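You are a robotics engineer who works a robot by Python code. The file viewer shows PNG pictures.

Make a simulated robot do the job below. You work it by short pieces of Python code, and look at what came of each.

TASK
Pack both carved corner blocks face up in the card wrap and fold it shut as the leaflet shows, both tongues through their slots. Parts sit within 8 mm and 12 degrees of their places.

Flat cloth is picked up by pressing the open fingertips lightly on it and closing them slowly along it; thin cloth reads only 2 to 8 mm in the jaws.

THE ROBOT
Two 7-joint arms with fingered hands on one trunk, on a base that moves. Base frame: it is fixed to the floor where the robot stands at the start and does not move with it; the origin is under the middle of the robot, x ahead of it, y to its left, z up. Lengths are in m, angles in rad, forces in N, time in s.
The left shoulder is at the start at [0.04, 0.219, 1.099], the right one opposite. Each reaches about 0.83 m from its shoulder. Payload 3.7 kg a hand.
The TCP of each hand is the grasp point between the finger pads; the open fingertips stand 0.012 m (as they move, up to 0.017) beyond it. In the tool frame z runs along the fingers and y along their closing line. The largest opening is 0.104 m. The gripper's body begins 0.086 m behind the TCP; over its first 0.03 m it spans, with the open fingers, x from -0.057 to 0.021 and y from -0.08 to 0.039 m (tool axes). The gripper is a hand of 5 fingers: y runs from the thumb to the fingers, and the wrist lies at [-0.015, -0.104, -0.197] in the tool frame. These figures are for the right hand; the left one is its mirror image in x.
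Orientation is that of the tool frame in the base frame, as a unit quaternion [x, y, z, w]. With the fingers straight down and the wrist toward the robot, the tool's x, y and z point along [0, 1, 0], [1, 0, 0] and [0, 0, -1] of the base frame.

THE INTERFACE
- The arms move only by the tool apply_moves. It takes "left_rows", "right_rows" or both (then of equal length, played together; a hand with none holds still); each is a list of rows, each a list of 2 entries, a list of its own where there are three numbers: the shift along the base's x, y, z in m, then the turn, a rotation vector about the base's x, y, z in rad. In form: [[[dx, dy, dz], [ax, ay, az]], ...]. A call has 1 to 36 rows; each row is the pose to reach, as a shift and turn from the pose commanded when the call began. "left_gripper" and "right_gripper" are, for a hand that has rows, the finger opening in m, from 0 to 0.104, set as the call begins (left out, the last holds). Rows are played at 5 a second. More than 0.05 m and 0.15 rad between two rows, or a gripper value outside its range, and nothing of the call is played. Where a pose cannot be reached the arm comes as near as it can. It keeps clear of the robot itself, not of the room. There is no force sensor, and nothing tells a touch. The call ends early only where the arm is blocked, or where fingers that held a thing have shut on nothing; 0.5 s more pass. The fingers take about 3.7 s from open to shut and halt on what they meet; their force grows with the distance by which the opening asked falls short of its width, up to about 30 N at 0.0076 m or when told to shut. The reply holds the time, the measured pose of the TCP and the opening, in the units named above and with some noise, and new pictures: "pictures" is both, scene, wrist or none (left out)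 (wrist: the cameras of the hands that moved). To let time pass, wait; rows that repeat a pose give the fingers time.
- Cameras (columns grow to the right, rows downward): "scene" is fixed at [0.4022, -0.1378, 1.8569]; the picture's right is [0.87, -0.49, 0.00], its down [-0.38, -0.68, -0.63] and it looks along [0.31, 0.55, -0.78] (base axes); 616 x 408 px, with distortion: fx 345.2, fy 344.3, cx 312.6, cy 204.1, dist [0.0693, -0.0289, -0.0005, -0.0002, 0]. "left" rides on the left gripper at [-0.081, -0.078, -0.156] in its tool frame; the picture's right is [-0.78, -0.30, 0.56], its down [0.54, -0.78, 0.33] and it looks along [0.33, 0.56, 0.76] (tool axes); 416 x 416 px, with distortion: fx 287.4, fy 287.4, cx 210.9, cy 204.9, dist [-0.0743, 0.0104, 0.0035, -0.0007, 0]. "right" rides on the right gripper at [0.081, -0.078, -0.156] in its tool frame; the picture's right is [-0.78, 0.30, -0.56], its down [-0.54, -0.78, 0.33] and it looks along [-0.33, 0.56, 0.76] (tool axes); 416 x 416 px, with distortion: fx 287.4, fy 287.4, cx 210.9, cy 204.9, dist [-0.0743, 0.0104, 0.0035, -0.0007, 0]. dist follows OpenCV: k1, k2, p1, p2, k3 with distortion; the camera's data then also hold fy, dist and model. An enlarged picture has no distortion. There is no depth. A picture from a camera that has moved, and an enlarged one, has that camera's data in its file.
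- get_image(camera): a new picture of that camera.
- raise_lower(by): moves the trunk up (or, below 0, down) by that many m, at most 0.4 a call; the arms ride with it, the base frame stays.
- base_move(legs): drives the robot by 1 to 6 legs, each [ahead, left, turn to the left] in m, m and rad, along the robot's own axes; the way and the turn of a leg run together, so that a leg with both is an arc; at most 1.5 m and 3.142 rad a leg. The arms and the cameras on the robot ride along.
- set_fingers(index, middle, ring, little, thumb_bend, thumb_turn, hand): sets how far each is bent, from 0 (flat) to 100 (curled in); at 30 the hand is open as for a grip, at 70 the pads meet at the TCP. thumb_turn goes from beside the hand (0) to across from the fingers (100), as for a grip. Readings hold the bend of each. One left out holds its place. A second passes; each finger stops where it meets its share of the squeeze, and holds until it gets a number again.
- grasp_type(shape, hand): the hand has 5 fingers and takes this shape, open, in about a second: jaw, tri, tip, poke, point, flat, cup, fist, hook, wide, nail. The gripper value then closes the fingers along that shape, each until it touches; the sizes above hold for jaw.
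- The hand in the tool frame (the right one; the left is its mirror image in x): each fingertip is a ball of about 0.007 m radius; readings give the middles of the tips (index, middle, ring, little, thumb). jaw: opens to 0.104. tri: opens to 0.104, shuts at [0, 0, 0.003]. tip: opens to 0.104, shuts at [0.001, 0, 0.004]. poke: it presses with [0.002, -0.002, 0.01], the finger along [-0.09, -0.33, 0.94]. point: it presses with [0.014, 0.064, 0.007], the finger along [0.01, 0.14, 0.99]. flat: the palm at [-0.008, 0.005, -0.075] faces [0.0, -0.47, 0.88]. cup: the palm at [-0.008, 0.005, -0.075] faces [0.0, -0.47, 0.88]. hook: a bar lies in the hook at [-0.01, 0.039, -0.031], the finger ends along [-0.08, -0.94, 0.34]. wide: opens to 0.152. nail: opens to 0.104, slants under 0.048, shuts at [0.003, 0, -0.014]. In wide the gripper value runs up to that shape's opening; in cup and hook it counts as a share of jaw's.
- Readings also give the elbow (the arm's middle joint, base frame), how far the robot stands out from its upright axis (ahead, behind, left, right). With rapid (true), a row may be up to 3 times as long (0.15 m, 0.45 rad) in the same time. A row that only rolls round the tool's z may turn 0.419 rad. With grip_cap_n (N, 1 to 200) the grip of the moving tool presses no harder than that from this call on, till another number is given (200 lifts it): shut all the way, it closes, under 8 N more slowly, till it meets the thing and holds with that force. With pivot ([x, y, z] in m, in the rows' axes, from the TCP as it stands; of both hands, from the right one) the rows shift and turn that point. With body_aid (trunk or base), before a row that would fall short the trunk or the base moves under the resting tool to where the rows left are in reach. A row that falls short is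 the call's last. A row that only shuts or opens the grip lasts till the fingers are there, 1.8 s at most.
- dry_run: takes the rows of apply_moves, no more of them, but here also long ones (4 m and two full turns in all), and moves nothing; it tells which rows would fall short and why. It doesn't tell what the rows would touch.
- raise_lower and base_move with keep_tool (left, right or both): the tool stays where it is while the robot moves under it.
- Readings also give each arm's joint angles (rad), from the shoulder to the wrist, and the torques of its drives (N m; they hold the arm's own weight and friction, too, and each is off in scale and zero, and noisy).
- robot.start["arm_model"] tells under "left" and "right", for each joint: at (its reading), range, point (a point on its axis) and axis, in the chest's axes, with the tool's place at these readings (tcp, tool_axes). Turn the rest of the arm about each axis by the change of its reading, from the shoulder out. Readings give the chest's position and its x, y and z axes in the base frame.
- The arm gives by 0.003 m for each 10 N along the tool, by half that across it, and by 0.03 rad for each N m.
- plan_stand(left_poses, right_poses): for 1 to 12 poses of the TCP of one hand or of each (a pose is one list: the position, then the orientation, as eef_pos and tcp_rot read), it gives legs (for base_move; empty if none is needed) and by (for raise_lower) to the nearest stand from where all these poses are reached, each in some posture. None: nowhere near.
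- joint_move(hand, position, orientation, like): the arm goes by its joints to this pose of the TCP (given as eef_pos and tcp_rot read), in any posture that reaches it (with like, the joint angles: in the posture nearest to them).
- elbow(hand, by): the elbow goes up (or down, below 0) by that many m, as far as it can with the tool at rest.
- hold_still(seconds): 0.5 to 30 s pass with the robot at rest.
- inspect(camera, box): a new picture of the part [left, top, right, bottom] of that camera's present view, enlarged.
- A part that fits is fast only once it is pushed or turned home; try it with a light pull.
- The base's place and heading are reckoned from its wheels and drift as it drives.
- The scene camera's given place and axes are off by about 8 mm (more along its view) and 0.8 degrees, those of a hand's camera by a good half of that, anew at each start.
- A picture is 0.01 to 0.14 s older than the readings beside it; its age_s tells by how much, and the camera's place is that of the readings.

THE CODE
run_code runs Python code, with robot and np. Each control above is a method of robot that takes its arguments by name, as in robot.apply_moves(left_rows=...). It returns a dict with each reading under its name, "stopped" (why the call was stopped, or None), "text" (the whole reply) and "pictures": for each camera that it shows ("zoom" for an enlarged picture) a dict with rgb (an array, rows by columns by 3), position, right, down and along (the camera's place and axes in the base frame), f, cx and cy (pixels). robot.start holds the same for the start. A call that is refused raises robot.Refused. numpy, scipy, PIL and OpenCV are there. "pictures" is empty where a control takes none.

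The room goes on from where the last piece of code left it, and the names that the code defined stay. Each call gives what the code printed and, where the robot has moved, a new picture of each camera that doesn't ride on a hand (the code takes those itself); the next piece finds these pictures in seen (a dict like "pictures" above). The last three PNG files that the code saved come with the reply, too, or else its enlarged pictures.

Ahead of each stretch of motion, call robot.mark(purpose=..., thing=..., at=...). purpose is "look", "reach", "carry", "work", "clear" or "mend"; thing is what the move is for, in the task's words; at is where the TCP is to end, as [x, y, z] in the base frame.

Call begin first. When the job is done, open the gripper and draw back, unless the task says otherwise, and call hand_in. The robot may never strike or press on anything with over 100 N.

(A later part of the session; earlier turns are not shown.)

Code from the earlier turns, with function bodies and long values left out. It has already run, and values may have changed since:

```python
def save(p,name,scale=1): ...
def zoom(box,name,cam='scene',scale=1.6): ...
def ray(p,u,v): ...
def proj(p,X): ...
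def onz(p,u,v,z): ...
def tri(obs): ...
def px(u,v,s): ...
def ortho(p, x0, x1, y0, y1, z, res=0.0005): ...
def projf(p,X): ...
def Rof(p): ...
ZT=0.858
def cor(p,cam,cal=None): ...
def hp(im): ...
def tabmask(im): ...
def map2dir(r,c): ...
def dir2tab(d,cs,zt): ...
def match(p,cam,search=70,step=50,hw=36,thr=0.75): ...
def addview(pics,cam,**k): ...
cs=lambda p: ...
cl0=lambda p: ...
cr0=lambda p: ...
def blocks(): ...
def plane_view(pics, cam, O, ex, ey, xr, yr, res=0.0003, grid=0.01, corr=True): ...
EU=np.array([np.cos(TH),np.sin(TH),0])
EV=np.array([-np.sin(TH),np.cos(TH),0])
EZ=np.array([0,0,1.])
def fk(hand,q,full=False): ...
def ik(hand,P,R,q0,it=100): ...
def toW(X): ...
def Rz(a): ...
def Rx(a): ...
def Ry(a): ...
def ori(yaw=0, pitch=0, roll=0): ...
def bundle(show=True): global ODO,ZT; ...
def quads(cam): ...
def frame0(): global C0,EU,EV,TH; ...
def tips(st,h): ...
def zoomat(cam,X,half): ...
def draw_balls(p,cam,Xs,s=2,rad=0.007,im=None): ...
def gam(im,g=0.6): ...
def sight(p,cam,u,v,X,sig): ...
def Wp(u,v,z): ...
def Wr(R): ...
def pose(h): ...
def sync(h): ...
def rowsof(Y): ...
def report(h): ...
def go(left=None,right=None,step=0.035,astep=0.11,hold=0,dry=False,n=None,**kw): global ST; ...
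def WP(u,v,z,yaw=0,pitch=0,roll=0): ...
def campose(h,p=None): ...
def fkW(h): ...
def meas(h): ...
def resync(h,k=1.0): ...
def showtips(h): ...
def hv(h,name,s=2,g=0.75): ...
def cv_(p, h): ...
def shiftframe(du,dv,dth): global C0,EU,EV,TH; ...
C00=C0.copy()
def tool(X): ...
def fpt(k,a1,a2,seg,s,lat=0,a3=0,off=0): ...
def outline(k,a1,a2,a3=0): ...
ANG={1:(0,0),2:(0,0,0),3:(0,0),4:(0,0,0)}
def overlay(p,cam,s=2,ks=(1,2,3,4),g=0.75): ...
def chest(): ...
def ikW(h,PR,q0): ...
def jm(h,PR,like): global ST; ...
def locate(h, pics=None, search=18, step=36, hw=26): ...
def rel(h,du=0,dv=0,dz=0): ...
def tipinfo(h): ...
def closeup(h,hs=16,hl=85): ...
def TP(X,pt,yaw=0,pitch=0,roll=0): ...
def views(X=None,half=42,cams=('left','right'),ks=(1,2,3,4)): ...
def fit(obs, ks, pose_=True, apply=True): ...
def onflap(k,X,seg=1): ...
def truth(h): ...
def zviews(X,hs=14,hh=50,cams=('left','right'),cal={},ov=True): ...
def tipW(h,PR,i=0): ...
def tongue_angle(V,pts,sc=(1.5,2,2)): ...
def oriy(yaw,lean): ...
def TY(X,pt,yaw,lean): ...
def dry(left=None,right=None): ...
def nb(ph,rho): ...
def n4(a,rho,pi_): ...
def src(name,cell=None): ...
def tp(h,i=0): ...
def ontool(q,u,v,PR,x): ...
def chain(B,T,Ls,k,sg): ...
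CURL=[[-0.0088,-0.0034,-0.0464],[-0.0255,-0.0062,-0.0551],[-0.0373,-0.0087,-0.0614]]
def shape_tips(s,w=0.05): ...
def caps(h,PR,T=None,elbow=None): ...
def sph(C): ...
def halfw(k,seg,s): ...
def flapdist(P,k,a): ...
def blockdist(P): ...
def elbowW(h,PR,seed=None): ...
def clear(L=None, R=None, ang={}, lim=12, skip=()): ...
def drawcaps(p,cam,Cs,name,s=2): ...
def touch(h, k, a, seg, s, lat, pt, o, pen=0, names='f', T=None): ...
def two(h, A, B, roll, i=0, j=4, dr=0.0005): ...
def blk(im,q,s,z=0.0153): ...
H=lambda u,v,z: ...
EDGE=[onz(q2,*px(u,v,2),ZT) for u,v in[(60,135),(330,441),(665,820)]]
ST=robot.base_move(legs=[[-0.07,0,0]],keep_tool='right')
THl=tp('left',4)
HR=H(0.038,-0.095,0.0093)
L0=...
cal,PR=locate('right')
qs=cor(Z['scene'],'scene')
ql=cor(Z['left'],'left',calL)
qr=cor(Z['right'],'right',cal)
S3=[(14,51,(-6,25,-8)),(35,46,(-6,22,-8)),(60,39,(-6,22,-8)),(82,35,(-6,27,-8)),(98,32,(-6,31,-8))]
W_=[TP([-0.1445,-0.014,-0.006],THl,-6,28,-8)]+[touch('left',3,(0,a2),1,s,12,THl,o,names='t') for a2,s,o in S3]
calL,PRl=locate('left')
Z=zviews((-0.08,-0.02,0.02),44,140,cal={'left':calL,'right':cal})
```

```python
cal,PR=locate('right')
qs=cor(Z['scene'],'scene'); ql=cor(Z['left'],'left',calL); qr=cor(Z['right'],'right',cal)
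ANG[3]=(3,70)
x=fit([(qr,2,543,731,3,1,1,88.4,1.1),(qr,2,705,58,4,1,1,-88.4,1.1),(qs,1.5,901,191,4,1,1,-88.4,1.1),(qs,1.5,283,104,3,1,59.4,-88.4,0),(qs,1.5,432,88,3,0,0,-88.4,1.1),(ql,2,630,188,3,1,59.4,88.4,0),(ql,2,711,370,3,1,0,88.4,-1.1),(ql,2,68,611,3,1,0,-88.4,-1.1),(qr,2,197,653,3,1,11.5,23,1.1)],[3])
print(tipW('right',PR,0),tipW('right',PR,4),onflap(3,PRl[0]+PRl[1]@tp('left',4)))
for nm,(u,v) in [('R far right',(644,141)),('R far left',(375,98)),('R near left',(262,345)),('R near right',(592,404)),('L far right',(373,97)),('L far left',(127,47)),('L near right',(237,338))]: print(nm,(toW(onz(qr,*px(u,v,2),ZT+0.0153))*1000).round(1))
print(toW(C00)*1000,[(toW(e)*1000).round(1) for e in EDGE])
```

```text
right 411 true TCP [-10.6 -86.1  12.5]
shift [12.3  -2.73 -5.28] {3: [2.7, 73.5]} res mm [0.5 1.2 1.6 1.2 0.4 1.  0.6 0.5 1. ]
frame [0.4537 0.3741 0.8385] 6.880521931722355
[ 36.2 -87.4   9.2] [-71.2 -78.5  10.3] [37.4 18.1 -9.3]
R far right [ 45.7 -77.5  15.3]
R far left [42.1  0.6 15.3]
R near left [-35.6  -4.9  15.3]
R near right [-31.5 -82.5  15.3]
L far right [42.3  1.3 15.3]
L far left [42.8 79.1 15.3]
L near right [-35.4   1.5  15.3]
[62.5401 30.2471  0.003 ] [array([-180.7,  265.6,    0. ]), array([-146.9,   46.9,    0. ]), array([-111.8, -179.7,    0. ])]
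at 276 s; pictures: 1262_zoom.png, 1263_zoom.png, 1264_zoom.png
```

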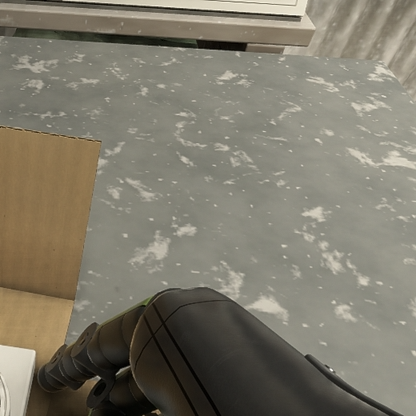

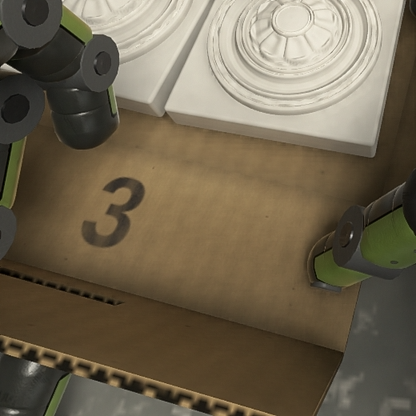

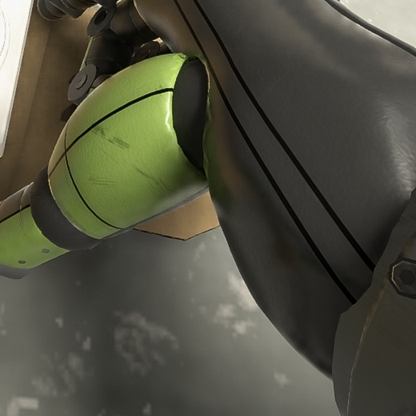

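```python
S3=[(70,38,35,(0,28,-8)),(72,37,56,(4,28,-8)),(86,35,63,(6,30,-8)),(106,32,63,(6,33,-8))]
W_=[touch('left',3,(1,a2),1,s,lat,THl,o,names='t',pen=2) for a2,s,lat,o in S3]
for (a2,s,lat,o),P in zip(S3,W_): print(a2,tipW('left',P,4),end=' '); clear((P,None),(PR,None),{3:(1,a2-3),2:(-20,0,90)},lim=5)
r=go(left=W_,right=[rel('right',-0.003,0,0)],step=0.010,astep=0.06)
calL,PRl=locate('left'); cal,PR=locate('right'); ANG[3]=(1,100); print(onflap(3,PRl[0]+PRl[1]@tp('left',4))); tipinfo('left'); tipinfo('right')
Z=zviews((-0.07,-0.03,0.02),48,150,cal={'left':calL,'right':cal})
```

```text
70 [-112.7  -35.4   37. ] L-F3: t2 -4 | R-table: f02 2,t2 2 | R-block: f02 -1 | R-F2: f02 0 | R-F3: t2 -1 | hands t2/t2 49
72 [-111.2  -56.3   36.8] L-F3: t2 -4 | R-table: f02 2,t2 2 | R-block: f02 -1 | R-F2: f02 0 | R-F3: t2 -1 | hands t2/t1 34
86 [-102.2  -63.3   38.3] L-F3: f21 3,f22 4,f31 5,t2 -4 | R-table: f02 2,t2 2 | R-block: f02 -1 | R-F2: f02 0 | R-F3: t2 -1 | hands t2/t1 23
106 [-90.  -63.3  36.4] L-F3: f11 2,f12 2,f21 0,f22 1,t2 -4 | R-table: f02 2,t2 2 | R-block: f02 -1 | R-F2: f02 0 | R-F3: t1 1,t2 -1 | hands t2/t1 15
left W [-64.1 -55.5  39.3] err [-6.3  1.1  0.9] aerr 1.0 w 0.0456 q [ 0.82  0.57 -1.49  2.21 -0.32 -1.43  1.56] elbow [-0.34  0.23  0.13]
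right W [-20.9 -86.8  16.4] err [-0.8 -1.5 12. ] aerr 0.9 w 0.0836 q [ 0.96  0.61 -1.4   2.02  0.3  -1.22  2.  ] elbow [-0.14 -0.49  0.17]
few matches 9
right 356 true TCP [-18.2 -86.8  14. ]
[ 31.5  60.7 -10.2]
left tq [9.48, -0.11, 8.29, 1.54, -2.7, 0.67, 0.38] idx [-0.0009, 0.0288, -0.0135] th [0.0001, -0.0317, -0.0138] w 0.0456
right tq [4.1, 0.4, -0.87, 1.06, 1.04, -0.5, -0.71] idx [0.0011, 0.0429, 0.0058] th [-0.0015, -0.0488, 0.001] w 0.0836
at 282 s; pictures: scene, a.png, b.png, c.png
```

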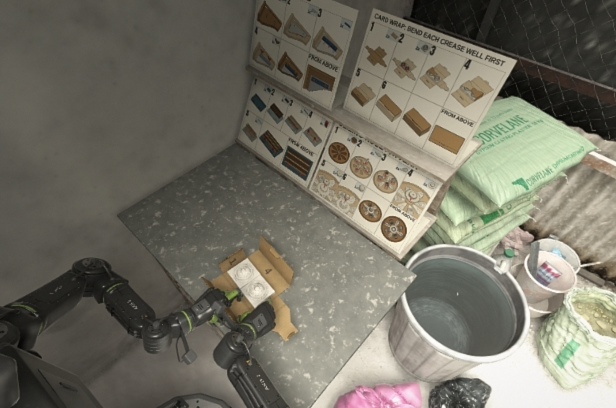

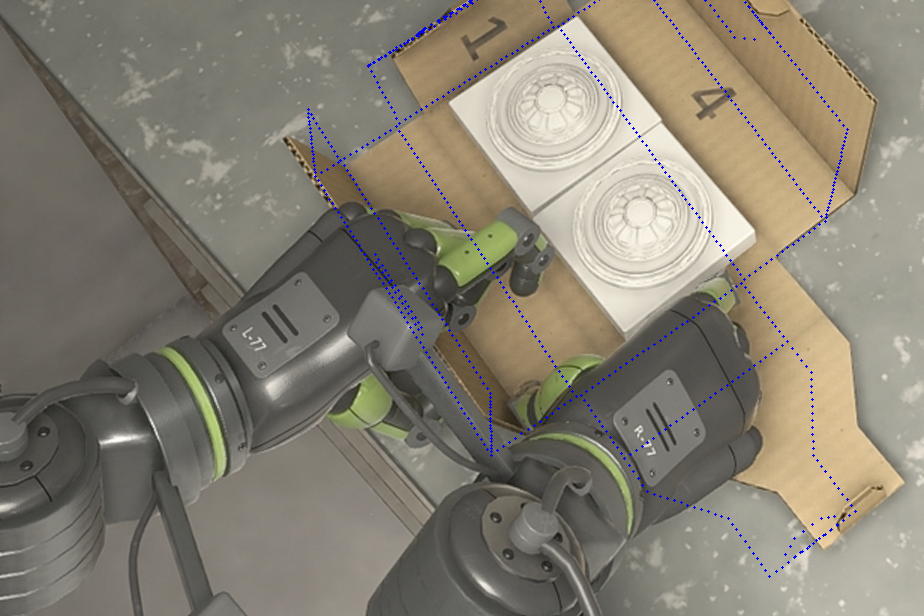

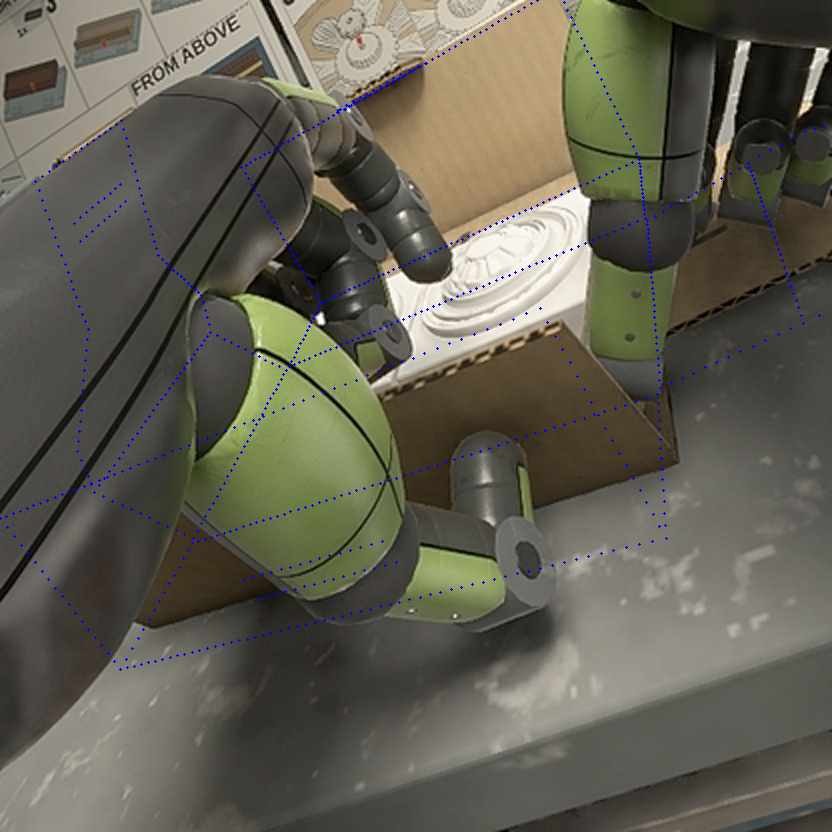

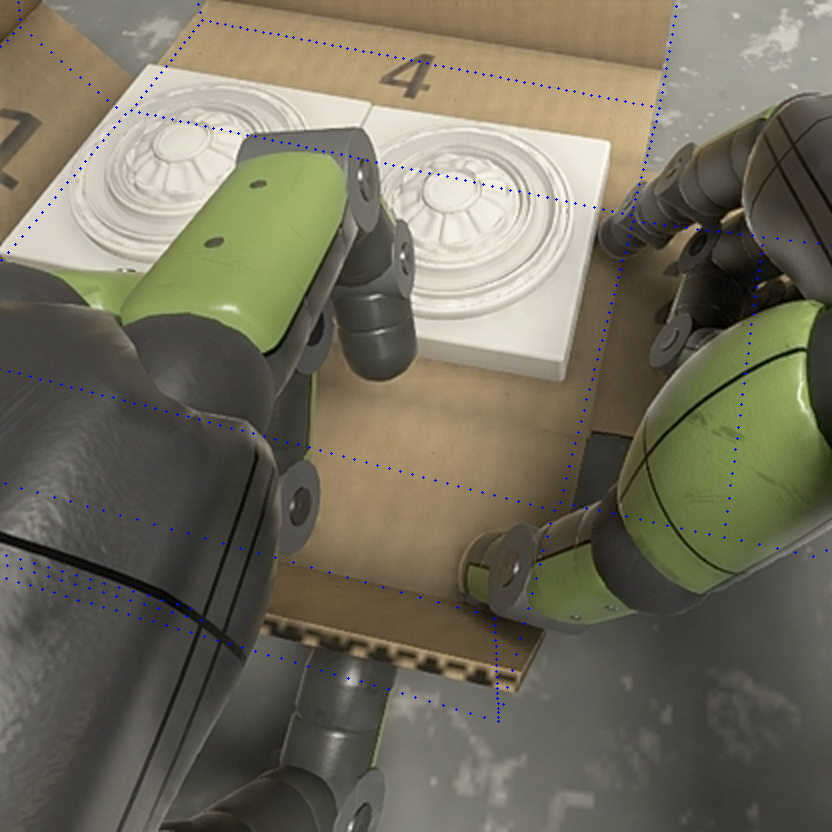

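```python
qs=cor(Z['scene'],'scene'); ql=cor(Z['left'],'left',calL); qr=cor(Z['right'],'right',cal)
ANG[3]=(3,70)
x=fit([(qr,2,544,630,3,1,1,88.4,1.1),(qr,2,517,685,3,1,59.4,88.4,0),(qr,2,663,70,4,1,1,-88.4,1.1),(qs,1.5,856,194,4,1,1,-88.4,1.1),(qs,1.5,286,139,3,1,59.4,-88.4,0),(qs,1.5,422,110,3,0,0,-88.4,1.1),(ql,2,561,325,3,1,59.4,88.4,0),(ql,2,679,461,3,1,0,88.4,-1.1),(ql,2,151,628,3,1,0,-88.4,-1.1)],[3])
print(tipW('right',PR,0),tipW('right',PR,4),onflap(3,PR[0]+PR[1]@tp('right',4)),[onflap(3,PRl[0]+PRl[1]@tp('left',i)) for i in range(5)]); print(ST['left_fingertips'])
clear((PRl,None),(PR,None),lim=8)
Z=zviews((-0.10,-0.055,0.035),20,75,cal={'left':calL,'right':cal})
```

```text
shift [16.67 -1.44  2.1 ] {3: [1.6, 71.8]} res mm [2.1 0.7 0.5 1.3 1.8 2.7 0.8 0.7 0.5]
frame [0.4705 0.3747 0.8385] 8.979595504940765
[  5.1 -84.2   9.5] [-86.6 -79.9  12.6] [ 7.8 79.9  9.1] [array([53.4, 48.3, 45.4]), array([75.6, 39.4,  3.5]), array([80.2, 24. , -1.5]), array([86.1, 11.4, -6.4]), array([ 37.6,  55. , -12.6])]
[[-0.0009, 0.0288, -0.0135], [0.0096, -0.0042, -0.0471], [0.0248, -0.0058, -0.0541], [0.037, -0.0073, -0.0622], [0.0001, -0.0317, -0.0138]]
L-F3: f12 7,f21 5,f22 6,f31 7,f32 8,t2 3 | R-table: f02 3,t2 5 | R-block: f01 7,f02 -4 | R-F2: f02 2 | R-F3: t1 -5,t2 -4 | hands t2/t1 23
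at 286 s; pictures: a.png, b.png, c.png
```

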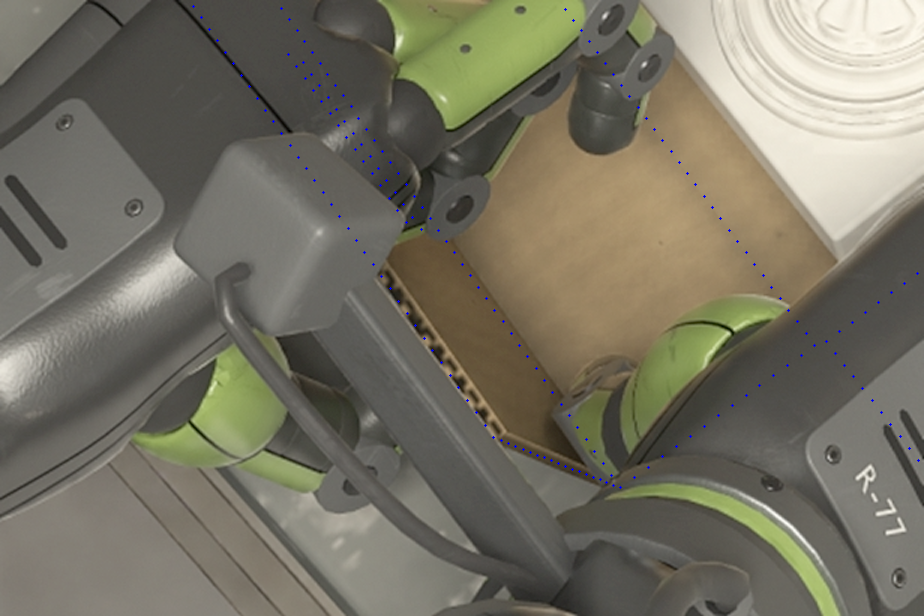

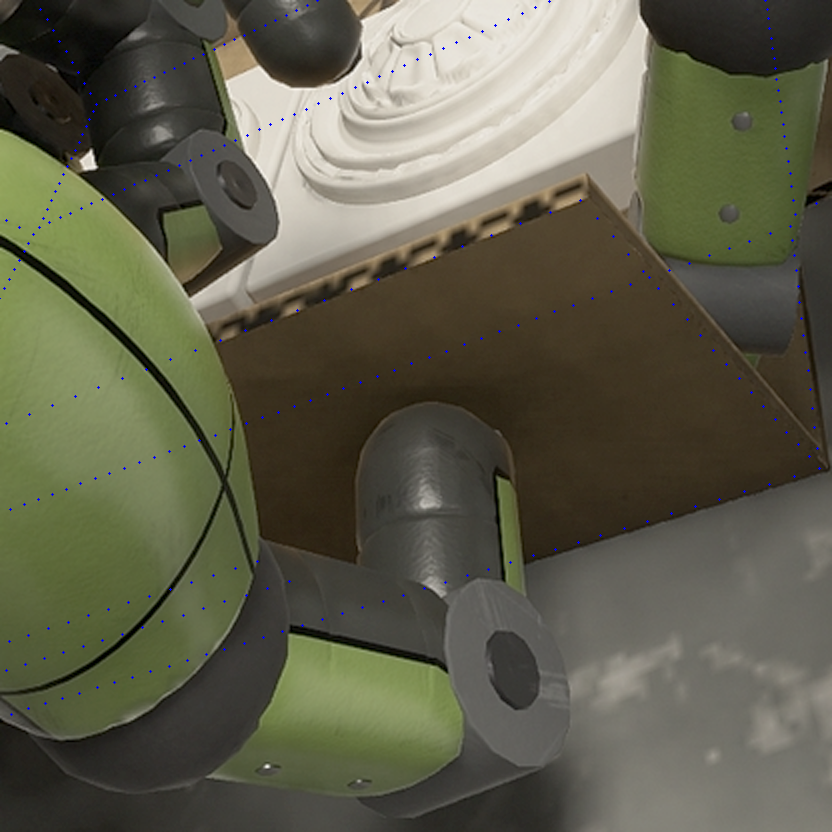

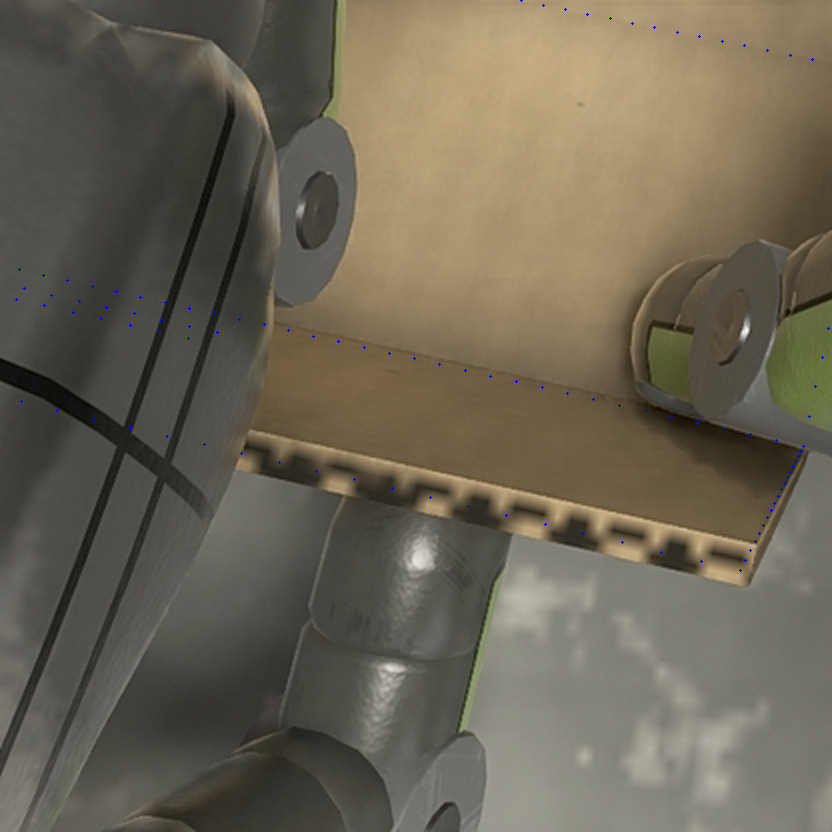

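```python
T75=np.array([[0.0005,0.0445,0.003]]+CURL+[[0.0,-0.0455,0.003]])
TH75=T75[4]*[-1,1,1]
PL=TP([-0.122,-0.052,0.020],TH75,3,36,-6)
Rr=[rel('right',0.002,-0.004,0.016),TP([0.040,-0.105,0.034],T75[0],0,0,36),TP([0.100,-0.118,0.030],T75[0],10,0,38),TP([0.135,-0.105,0.022],T75[0],14,0,38)]
clear((PL,T75),None,{3:(0,40)},lim=8)
for P in Rr[1:]: clear(None,(P,T75),{3:(0,40)},lim=10)
robot.mark(purpose='mend',thing='card wrap',at=list(Rr[-1][0]))
r=go(left=[rel('left',-0.010,0,-0.002),PL],step=0.005,left_gripper=0.075)
r=go(right=Rr,step=0.018,right_gripper=0.075)
calL,PRl=locate('left'); cal,PR=locate('right'); ANG[3]=(0,45); tipinfo('left'); tipinfo('right')
Z=zviews((-0.01,-0.03,0.02),56,190,cal={'left':calL,'right':cal})
```

```text
L-F3: t1 -4,t2 -5


R-F2: t2 6
left W [-85.1 -46.9  48.4] err [ 2.   0.6 -0.6] aerr 0.3 w 0.075 q [ 0.8   0.58 -1.51  2.24 -0.42 -1.45  1.54] elbow [-0.35  0.25  0.13]
right W [  92.6 -118.9   26. ] err [ 0.4 -0.9  2. ] aerr 0.1 w 0.0772 q [ 1.24  0.69 -1.54  1.46  1.21 -0.48  1.07] elbow [-0.15 -0.5   0.24]
left 35 true TCP [-86.6 -47.8  47.3]
right 381 true TCP [  92.3 -119.2   24.8]
left tq [7.68, 0.46, 5.68, 3.79, -1.48, 0.3, 0.09] idx [0.0006, 0.0458, 0.0035] th [-0.0013, -0.0462, 0.003] w 0.076
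right tq [15.72, 0.68, 8.19, 0.68, -0.2, 0.84, -0.06] idx [0.0005, 0.0445, 0.0032] th [0.0004, -0.0454, 0.0027] w 0.0772
at 290 s; pictures: scene, a.png, b.png, c.png
```

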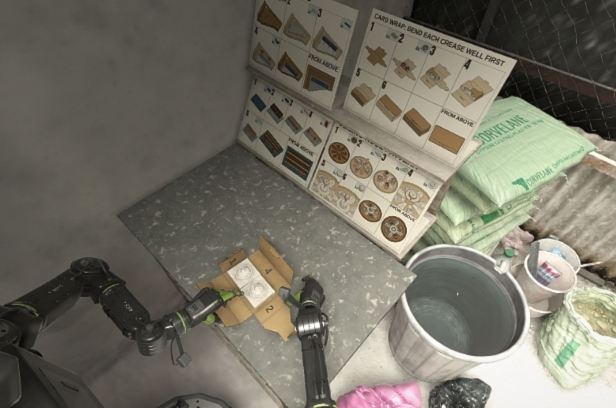

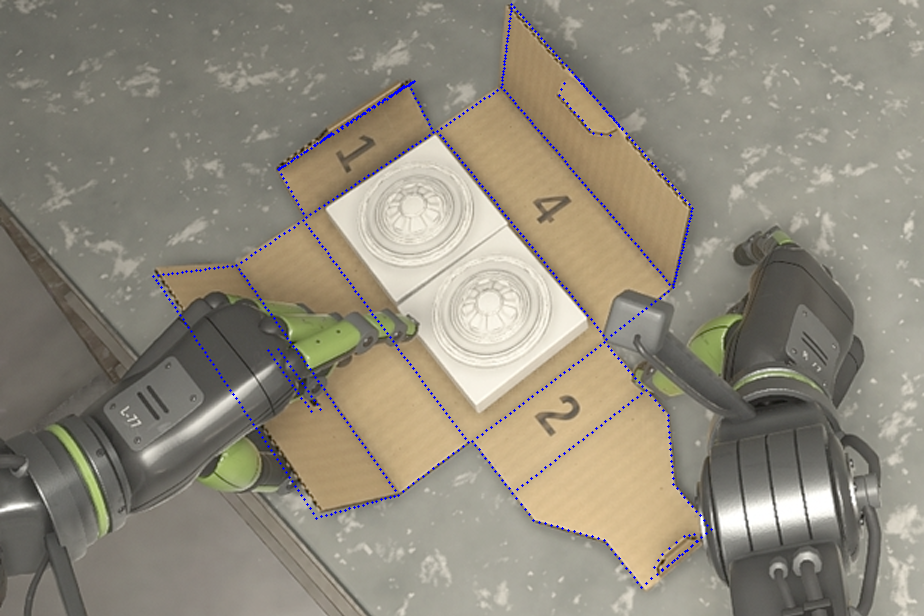

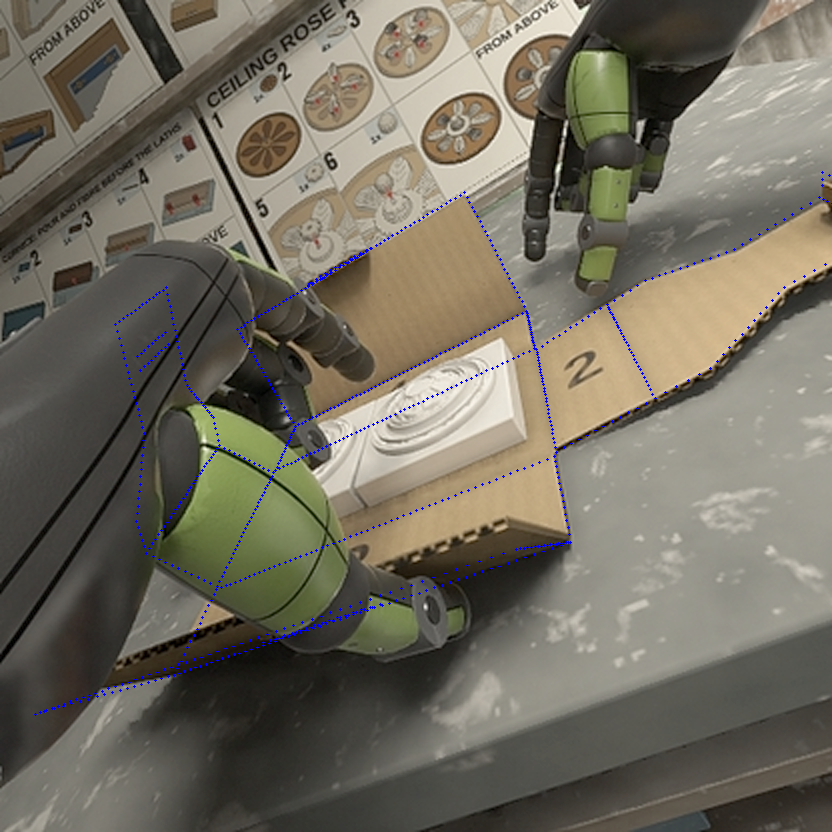

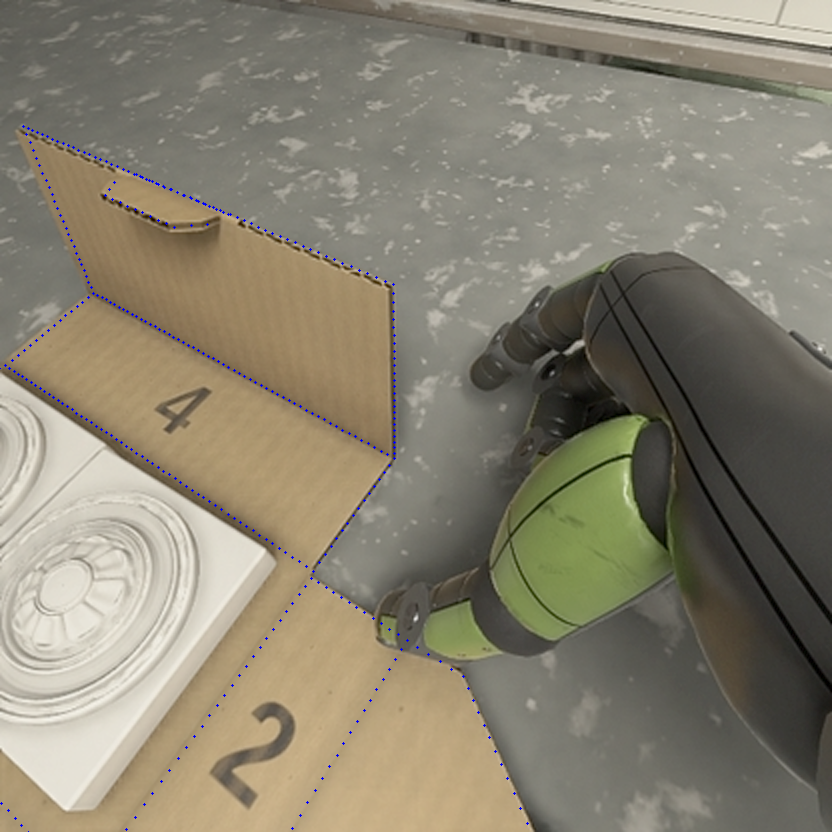

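```python
qs=cor(Z['scene'],'scene'); ql=cor(Z['left'],'left',calL); qr=cor(Z['right'],'right',cal)
x=fit([(qs,1.5,156,271,3,1,59.4,-88.4,0),(qs,1.5,319,512,3,1,59.4,88.4,0),(qs,1.5,398,495,3,1,0,88.4,0),(ql,2,505,523,3,1,59.4,88.4,0),(ql,2,571,544,3,1,0,88.4,-1.1),(qr,2,392,288,4,1,77.2,-88.4,0),(qr,2,19,130,4,1,77.2,88.4,0),(qr,2,393,458,4,1,1,-88.4,1.1),(qr,2,92,295,4,1,1,88.4,1.1),(qr,2,171,230,4,2,16,-16.5,0),(qr,2,102,198,4,2,16,16.5,0),(qs,1.5,692,208,4,1,77.2,-88.4,0)],[3,4])
truth('left'); truth('right'); THl=tp('left',4)
STOP=two('right',[0.1055,-0.074,0.0093],[0.019,-0.098],38,dr=0.001)
clear(None,(STOP,None),{2:(0,0,90)},lim=6); print(tipW('right',STOP,4),onflap(3,PRl[0]+PRl[1]@THl))
S3=[(5,60,31,(3,31,-6)),(10,75,28,(3,24,-6)),(6,98,25,(3,17,-6)),(1,120,23,(3,14,-6))]
W_=[touch('left',3,(a1,a2),1,s,55,THl,o,names='t',pen=1) for a1,a2,s,o in S3]
for (a1,a2,s,o),P in zip(S3,W_): print(a2,tipW('left',P,4),end=' '); clear((P,None),(STOP,None),{3:(a1,a2),2:(-20,0,90)},lim=5)
```

```text
shift [-0.4  -0.16  0.18] {3: [1.8, 47.4], 4: [1.7, 75.3, 90.3]} res mm [0.5 0.8 0.3 0.9 0.7 0.3 0.8 0.4 1.6 0.3 0.2 1.2]
frame [0.4701 0.3744 0.8385] 9.15757242387629
left 34 true TCP [-86.4 -47.4  47.3]
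right 379 true TCP [  92.3 -119.3   24.8]
R-table: f02 2,t2 2 | R-F2: t2 -0 | R-F4: f00 4,f01 4,f02 -0,f10 5,f11 6
[ 18.9 -98.   10.3] [ 30.4  53.7 -11.6]
60 [-113.4  -55.    29.8] L-F3: t2 -1 | R-table: f02 2,t2 2 | R-F2: t2 2 | R-F4: f00 4,f01 4,f02 -0,f10 5 | hands f02/t1 81
75 [-103.   -55.    36.3] L-F3: t2 -1 | R-table: f02 2,t2 2 | R-F2: t2 2 | R-F4: f00 4,f01 4,f02 -0,f10 5 | hands f02/t1 72
98 [-94.7 -55.   32.2] L-F3: t2 -1 | R-table: f02 2,t2 2 | R-F2: t2 2 | R-F4: f00 4,f01 4,f02 -0,f10 5 | hands f02/t2 60
120 [-88.2 -55.   25.9] L-F3: t2 -1 | R-table: f02 2,t2 2 | R-F2: t2 2 | R-F4: f00 4,f01 4,f02 -0,f10 5 | hands f02/t2 51
at 290 s; pictures: 1309_zoom.png, 1310_zoom.png, 1311_zoom.png
```

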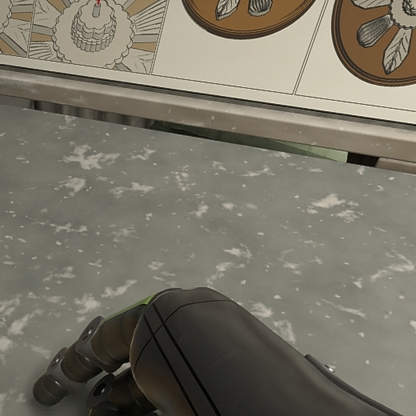

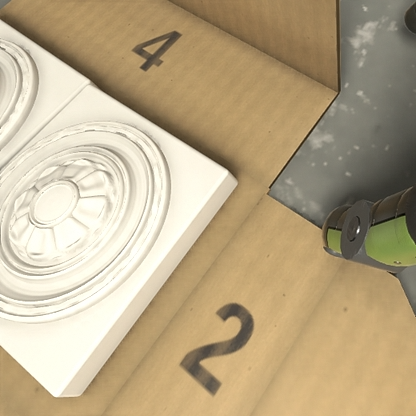

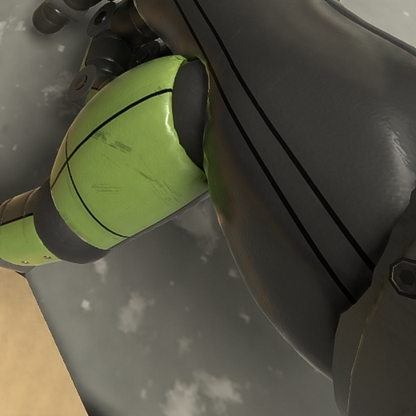

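```python
sh=lambda P,du,dv,dz:(P[0]+du*EU+dv*EV+dz*EZ,P[1])
r=go(right=[sh(STOP,0.009,-0.010,0.007),sh(STOP,0.001,0,0.003),sh(STOP,0,0,-0.003)],step=0.012)
robot.mark(purpose='work',thing='outer crease of flap 3',at=list(W_[-1][0]))
r=go(left=W_,right=[sh(STOP,-0.003,0,-0.003)],step=0.007,astep=0.06)
calL,PRl=locate('left'); cal,PR=locate('right'); ANG[3]=(1,110); tipinfo('left'); tipinfo('right'); print(tipW('right',PR,0),tipW('right',PR,4),tipW('left',PRl,4))
Z=zviews((-0.02,-0.03,0.02),50,190,cal={'left':calL,'right':cal})
```

```text
right W [ 64.4 -86.6  14.8] err [1.  1.6 6. ] aerr 0.6 w 0.0756 q [ 1.19  0.64 -1.52  1.51  1.07 -0.5   1.2 ] elbow [-0.15 -0.49  0.23]
left W [-43.9 -49.3  41.9] err [0.3 0.7 2.1] aerr 0.3 w 0.0749 q [ 0.99  0.51 -1.33  2.05  0.27 -1.4   1.34] elbow [-0.31  0.24  0.17]
right W [ 62.  -88.4  14.2] err [ 1.9 -0.2  5.4] aerr 0.6 w 0.0731 q [ 1.2   0.64 -1.52  1.52  1.06 -0.51  1.21] elbow [-0.15 -0.49  0.23]
left 95 true TCP [-45.7 -49.7  40.9]
right 415 true TCP [ 61.6 -87.8  14.6]
left tq [9.25, 0.8, 6.85, 1.37, -1.96, 0.88, 0.11] idx [0.0006, 0.0458, 0.0035] th [0.0003, -0.0448, 0.0037] w 0.0749
right tq [9.34, -0.22, 3.75, 1.84, -0.4, -0.36, -0.39] idx [-0.0001, 0.045, 0.0038] th [0.0, -0.0435, 0.0029] w 0.0731
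[104.3 -73.6  10.7] [ 19.2 -97.7  13.2] [-88.2 -53.2  26.9]
at 294 s; pictures: scene, a.png, b.png, c.png
```

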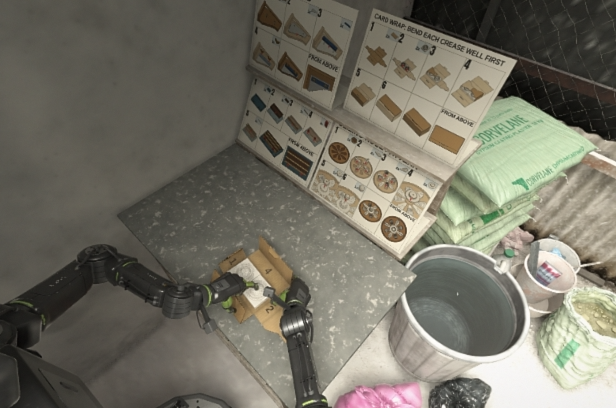

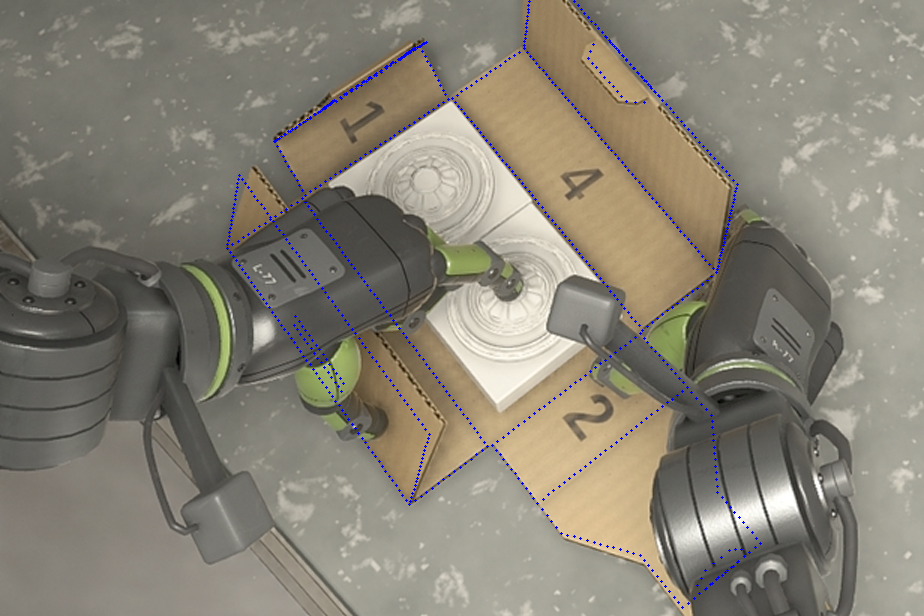

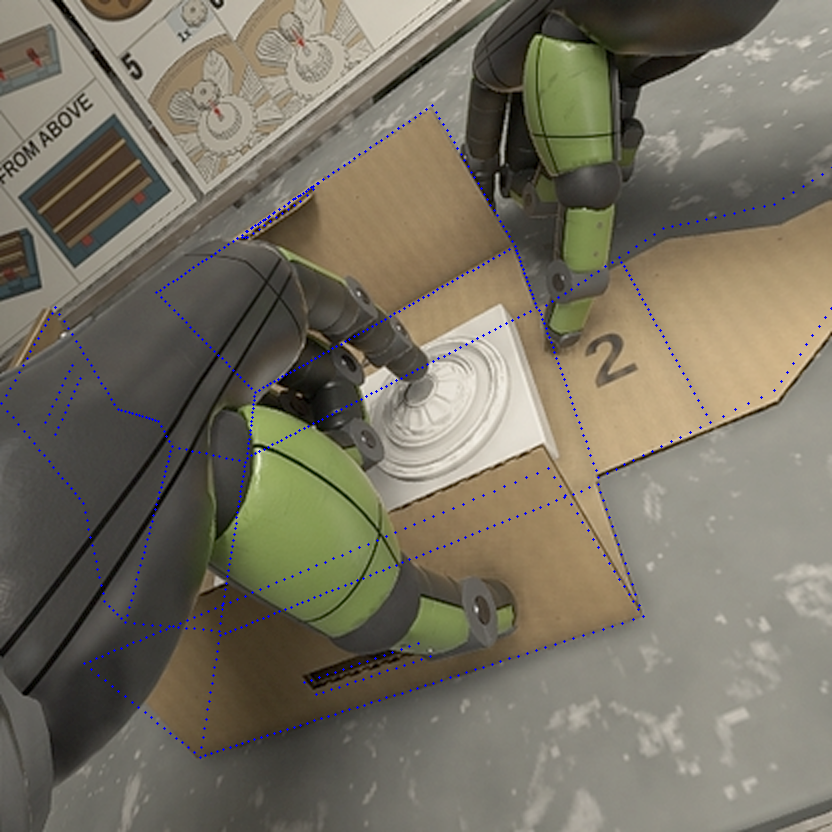

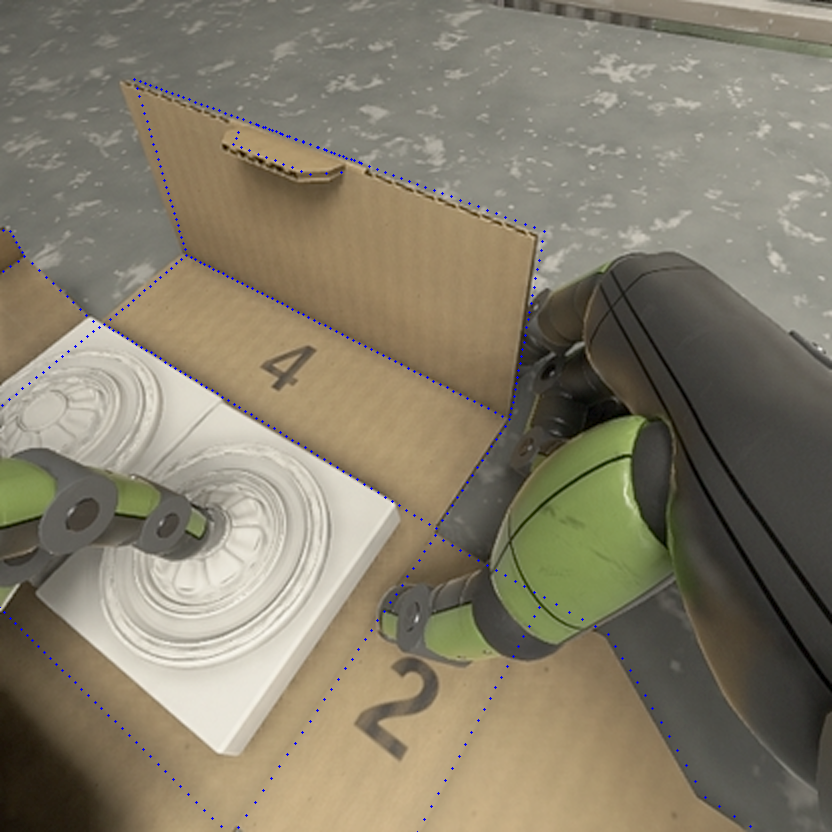

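```python
S3=[(0,140,23,(3,16,-6)),(0,162,23,(3,20,-6))]
W_=[touch('left',3,(a1,a2),1,s,55,THl,o,names='t',pen=pn) for (a1,a2,s,o),pn in zip(S3,(1.5,2))]
for (a1,a2,s,o),P in zip(S3,W_): print(a2,tipW('left',P,4),end=' '); clear((P,None),(PR,None),{3:(a1,a2),2:(-20,0,90)},lim=8)
r=go(left=W_,step=0.005,astep=0.06)
calL,PRl=locate('left'); ANG[3]=(0,158); tipinfo('left'); print(tipW('left',PRl,4))
Z=zviews((-0.05,-0.04,0.015),36,110,cal={'left':calL,'right':cal})
```

```text
140 [-79.8 -53.4  22.4] L-F3: t2 -1 | R-table: f02 4,t2 5 | R-F2: t2 5 | R-F4: f00 2,f01 2,f02 -2,f10 5,f11 6 | hands f02/t2 48
162 [-72.2 -53.3  15.5] L-table: t2 8 | L-F3: t2 -2 | R-table: f02 4,t2 5 | R-F2: t2 5 | R-F4: f00 2,f01 2,f02 -2,f10 5,f11 6 | hands f02/t2 47
left W [-33.2 -48.7  38.5] err [-1.8  0.6  4.3] aerr 0.8 w 0.0753 q [ 0.95  0.51 -1.35  2.04  0.12 -1.35  1.38] elbow [-0.31  0.24  0.16]
left 24 true TCP [-34.3 -49.   37.5]
left tq [9.21, 0.35, 6.94, 0.57, -1.74, 0.41, 0.12] idx [0.0006, 0.0458, 0.0035] th [-0.0002, -0.0471, 0.0028] w 0.0753
[-77.7 -53.6  19.6]
at 296 s; pictures: scene, a.png, b.png, c.png
```

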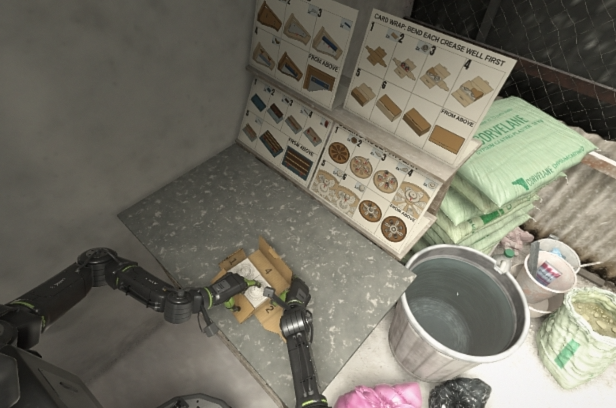

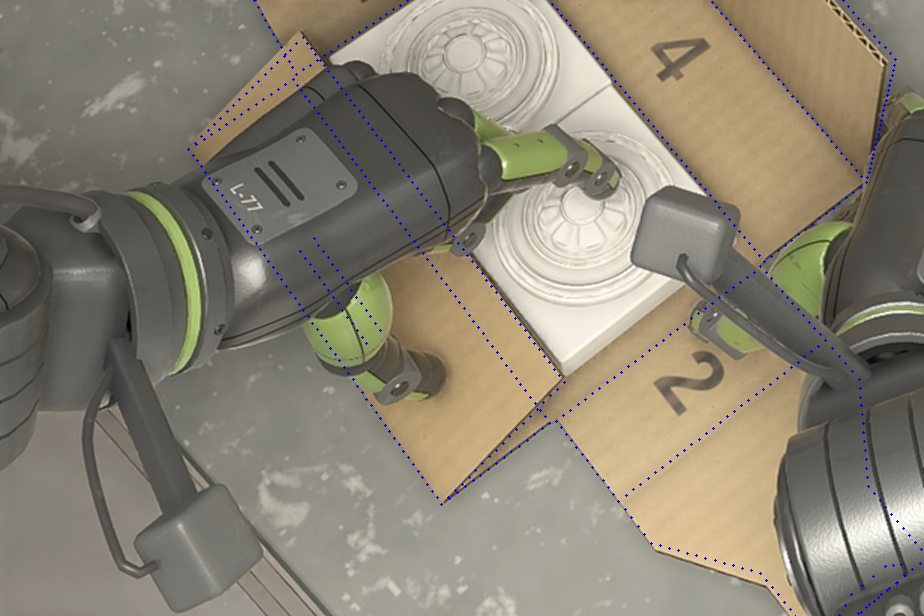

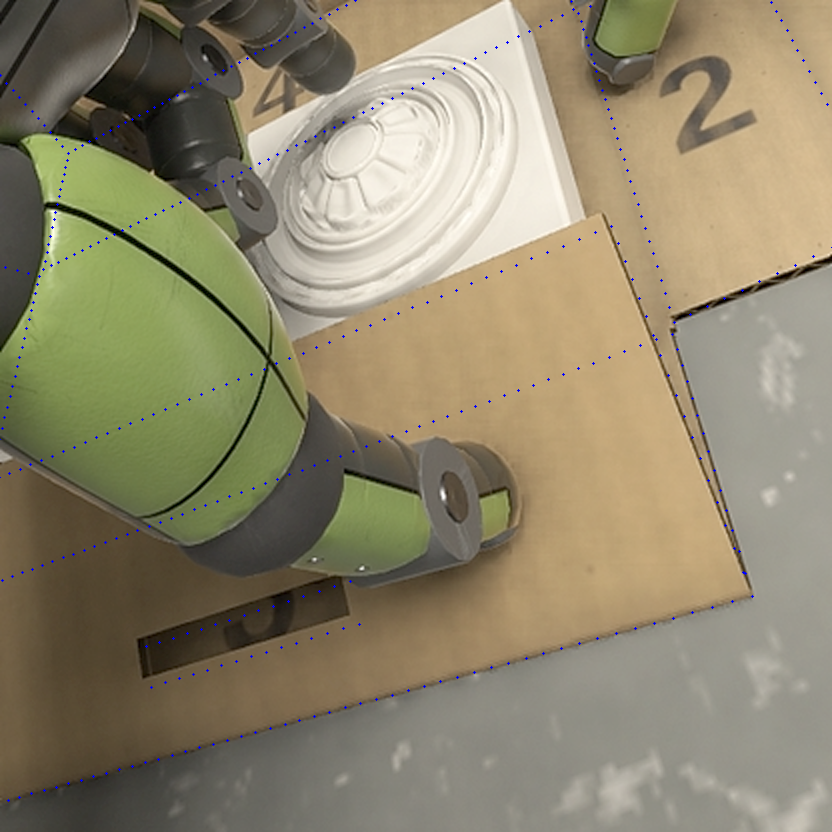

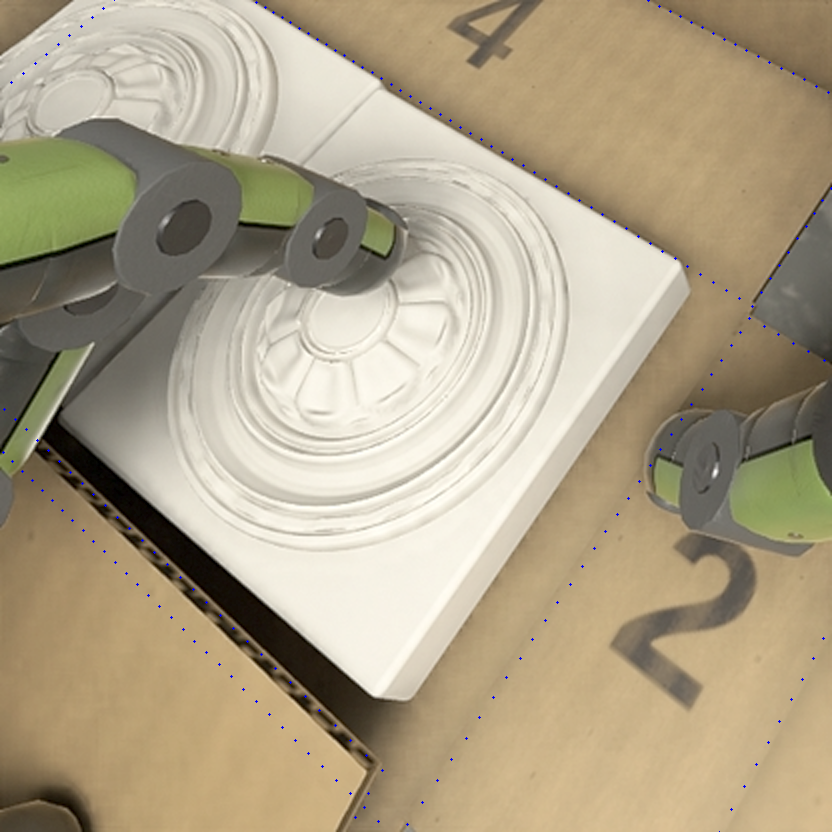

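```python
qs=cor(Z['scene'],'scene'); ql=cor(Z['left'],'left',calL); qr=cor(Z['right'],'right',cal)
for nm,(u,v) in [('R far right',(681,261)),('R far left',(386,91)),('R near left',(60,413)),('R near right',(371,694)),('L far right',(380,86))]: print(nm,(toW(onz(qr,*px(u,v,2),ZT+0.0153))*1000).round(1))
for nm,(u,v) in [('R near right',(561,361)),('L near left',(331,60)),('far mid',(610,87))]: print(nm,(toW(onz(qs,*px(u,v,1.5),ZT+0.0153))*1000).round(1))
r=go(left=[rel('left',0.001,0,-0.003)],step=0.002)
calL,PRl=locate('left'); ANG[3]=(0,163); tipinfo('left'); print(tipW('left',PRl,4))
Z=zviews((-0.03,-0.02,0.015),36,140,cal={'left':calL,'right':cal})
```

```text
R far right [ 44.1 -76.6  15.3]
R far left [42.1 -1.1 15.3]
R near left [-34.9  -0.6  15.3]
R near right [-34.3 -77.7  15.3]
L far right [42.4  0.9 15.3]
R near right [-33.4 -78.   15.3]
L near left [-33.8  77.8  15.3]
far mid [41.6 -0.1 15.3]
left W [-33.5 -48.3  35.5] err [-3.2  0.7  4.3] aerr 0.8 w 0.074 q [ 0.94  0.51 -1.35  2.04  0.11 -1.35  1.38] elbow [-0.32  0.24  0.16]
left 35 true TCP [-34. -50.  35.]
left tq [9.03, 0.72, 6.01, 0.85, -1.34, 0.36, 0.05] idx [0.0006, 0.0458, 0.0035] th [0.0009, -0.0427, 0.0029] w 0.074
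[-73.3 -53.2  18.2]
at 297 s; pictures: scene, a.png, b.png, c.png
```

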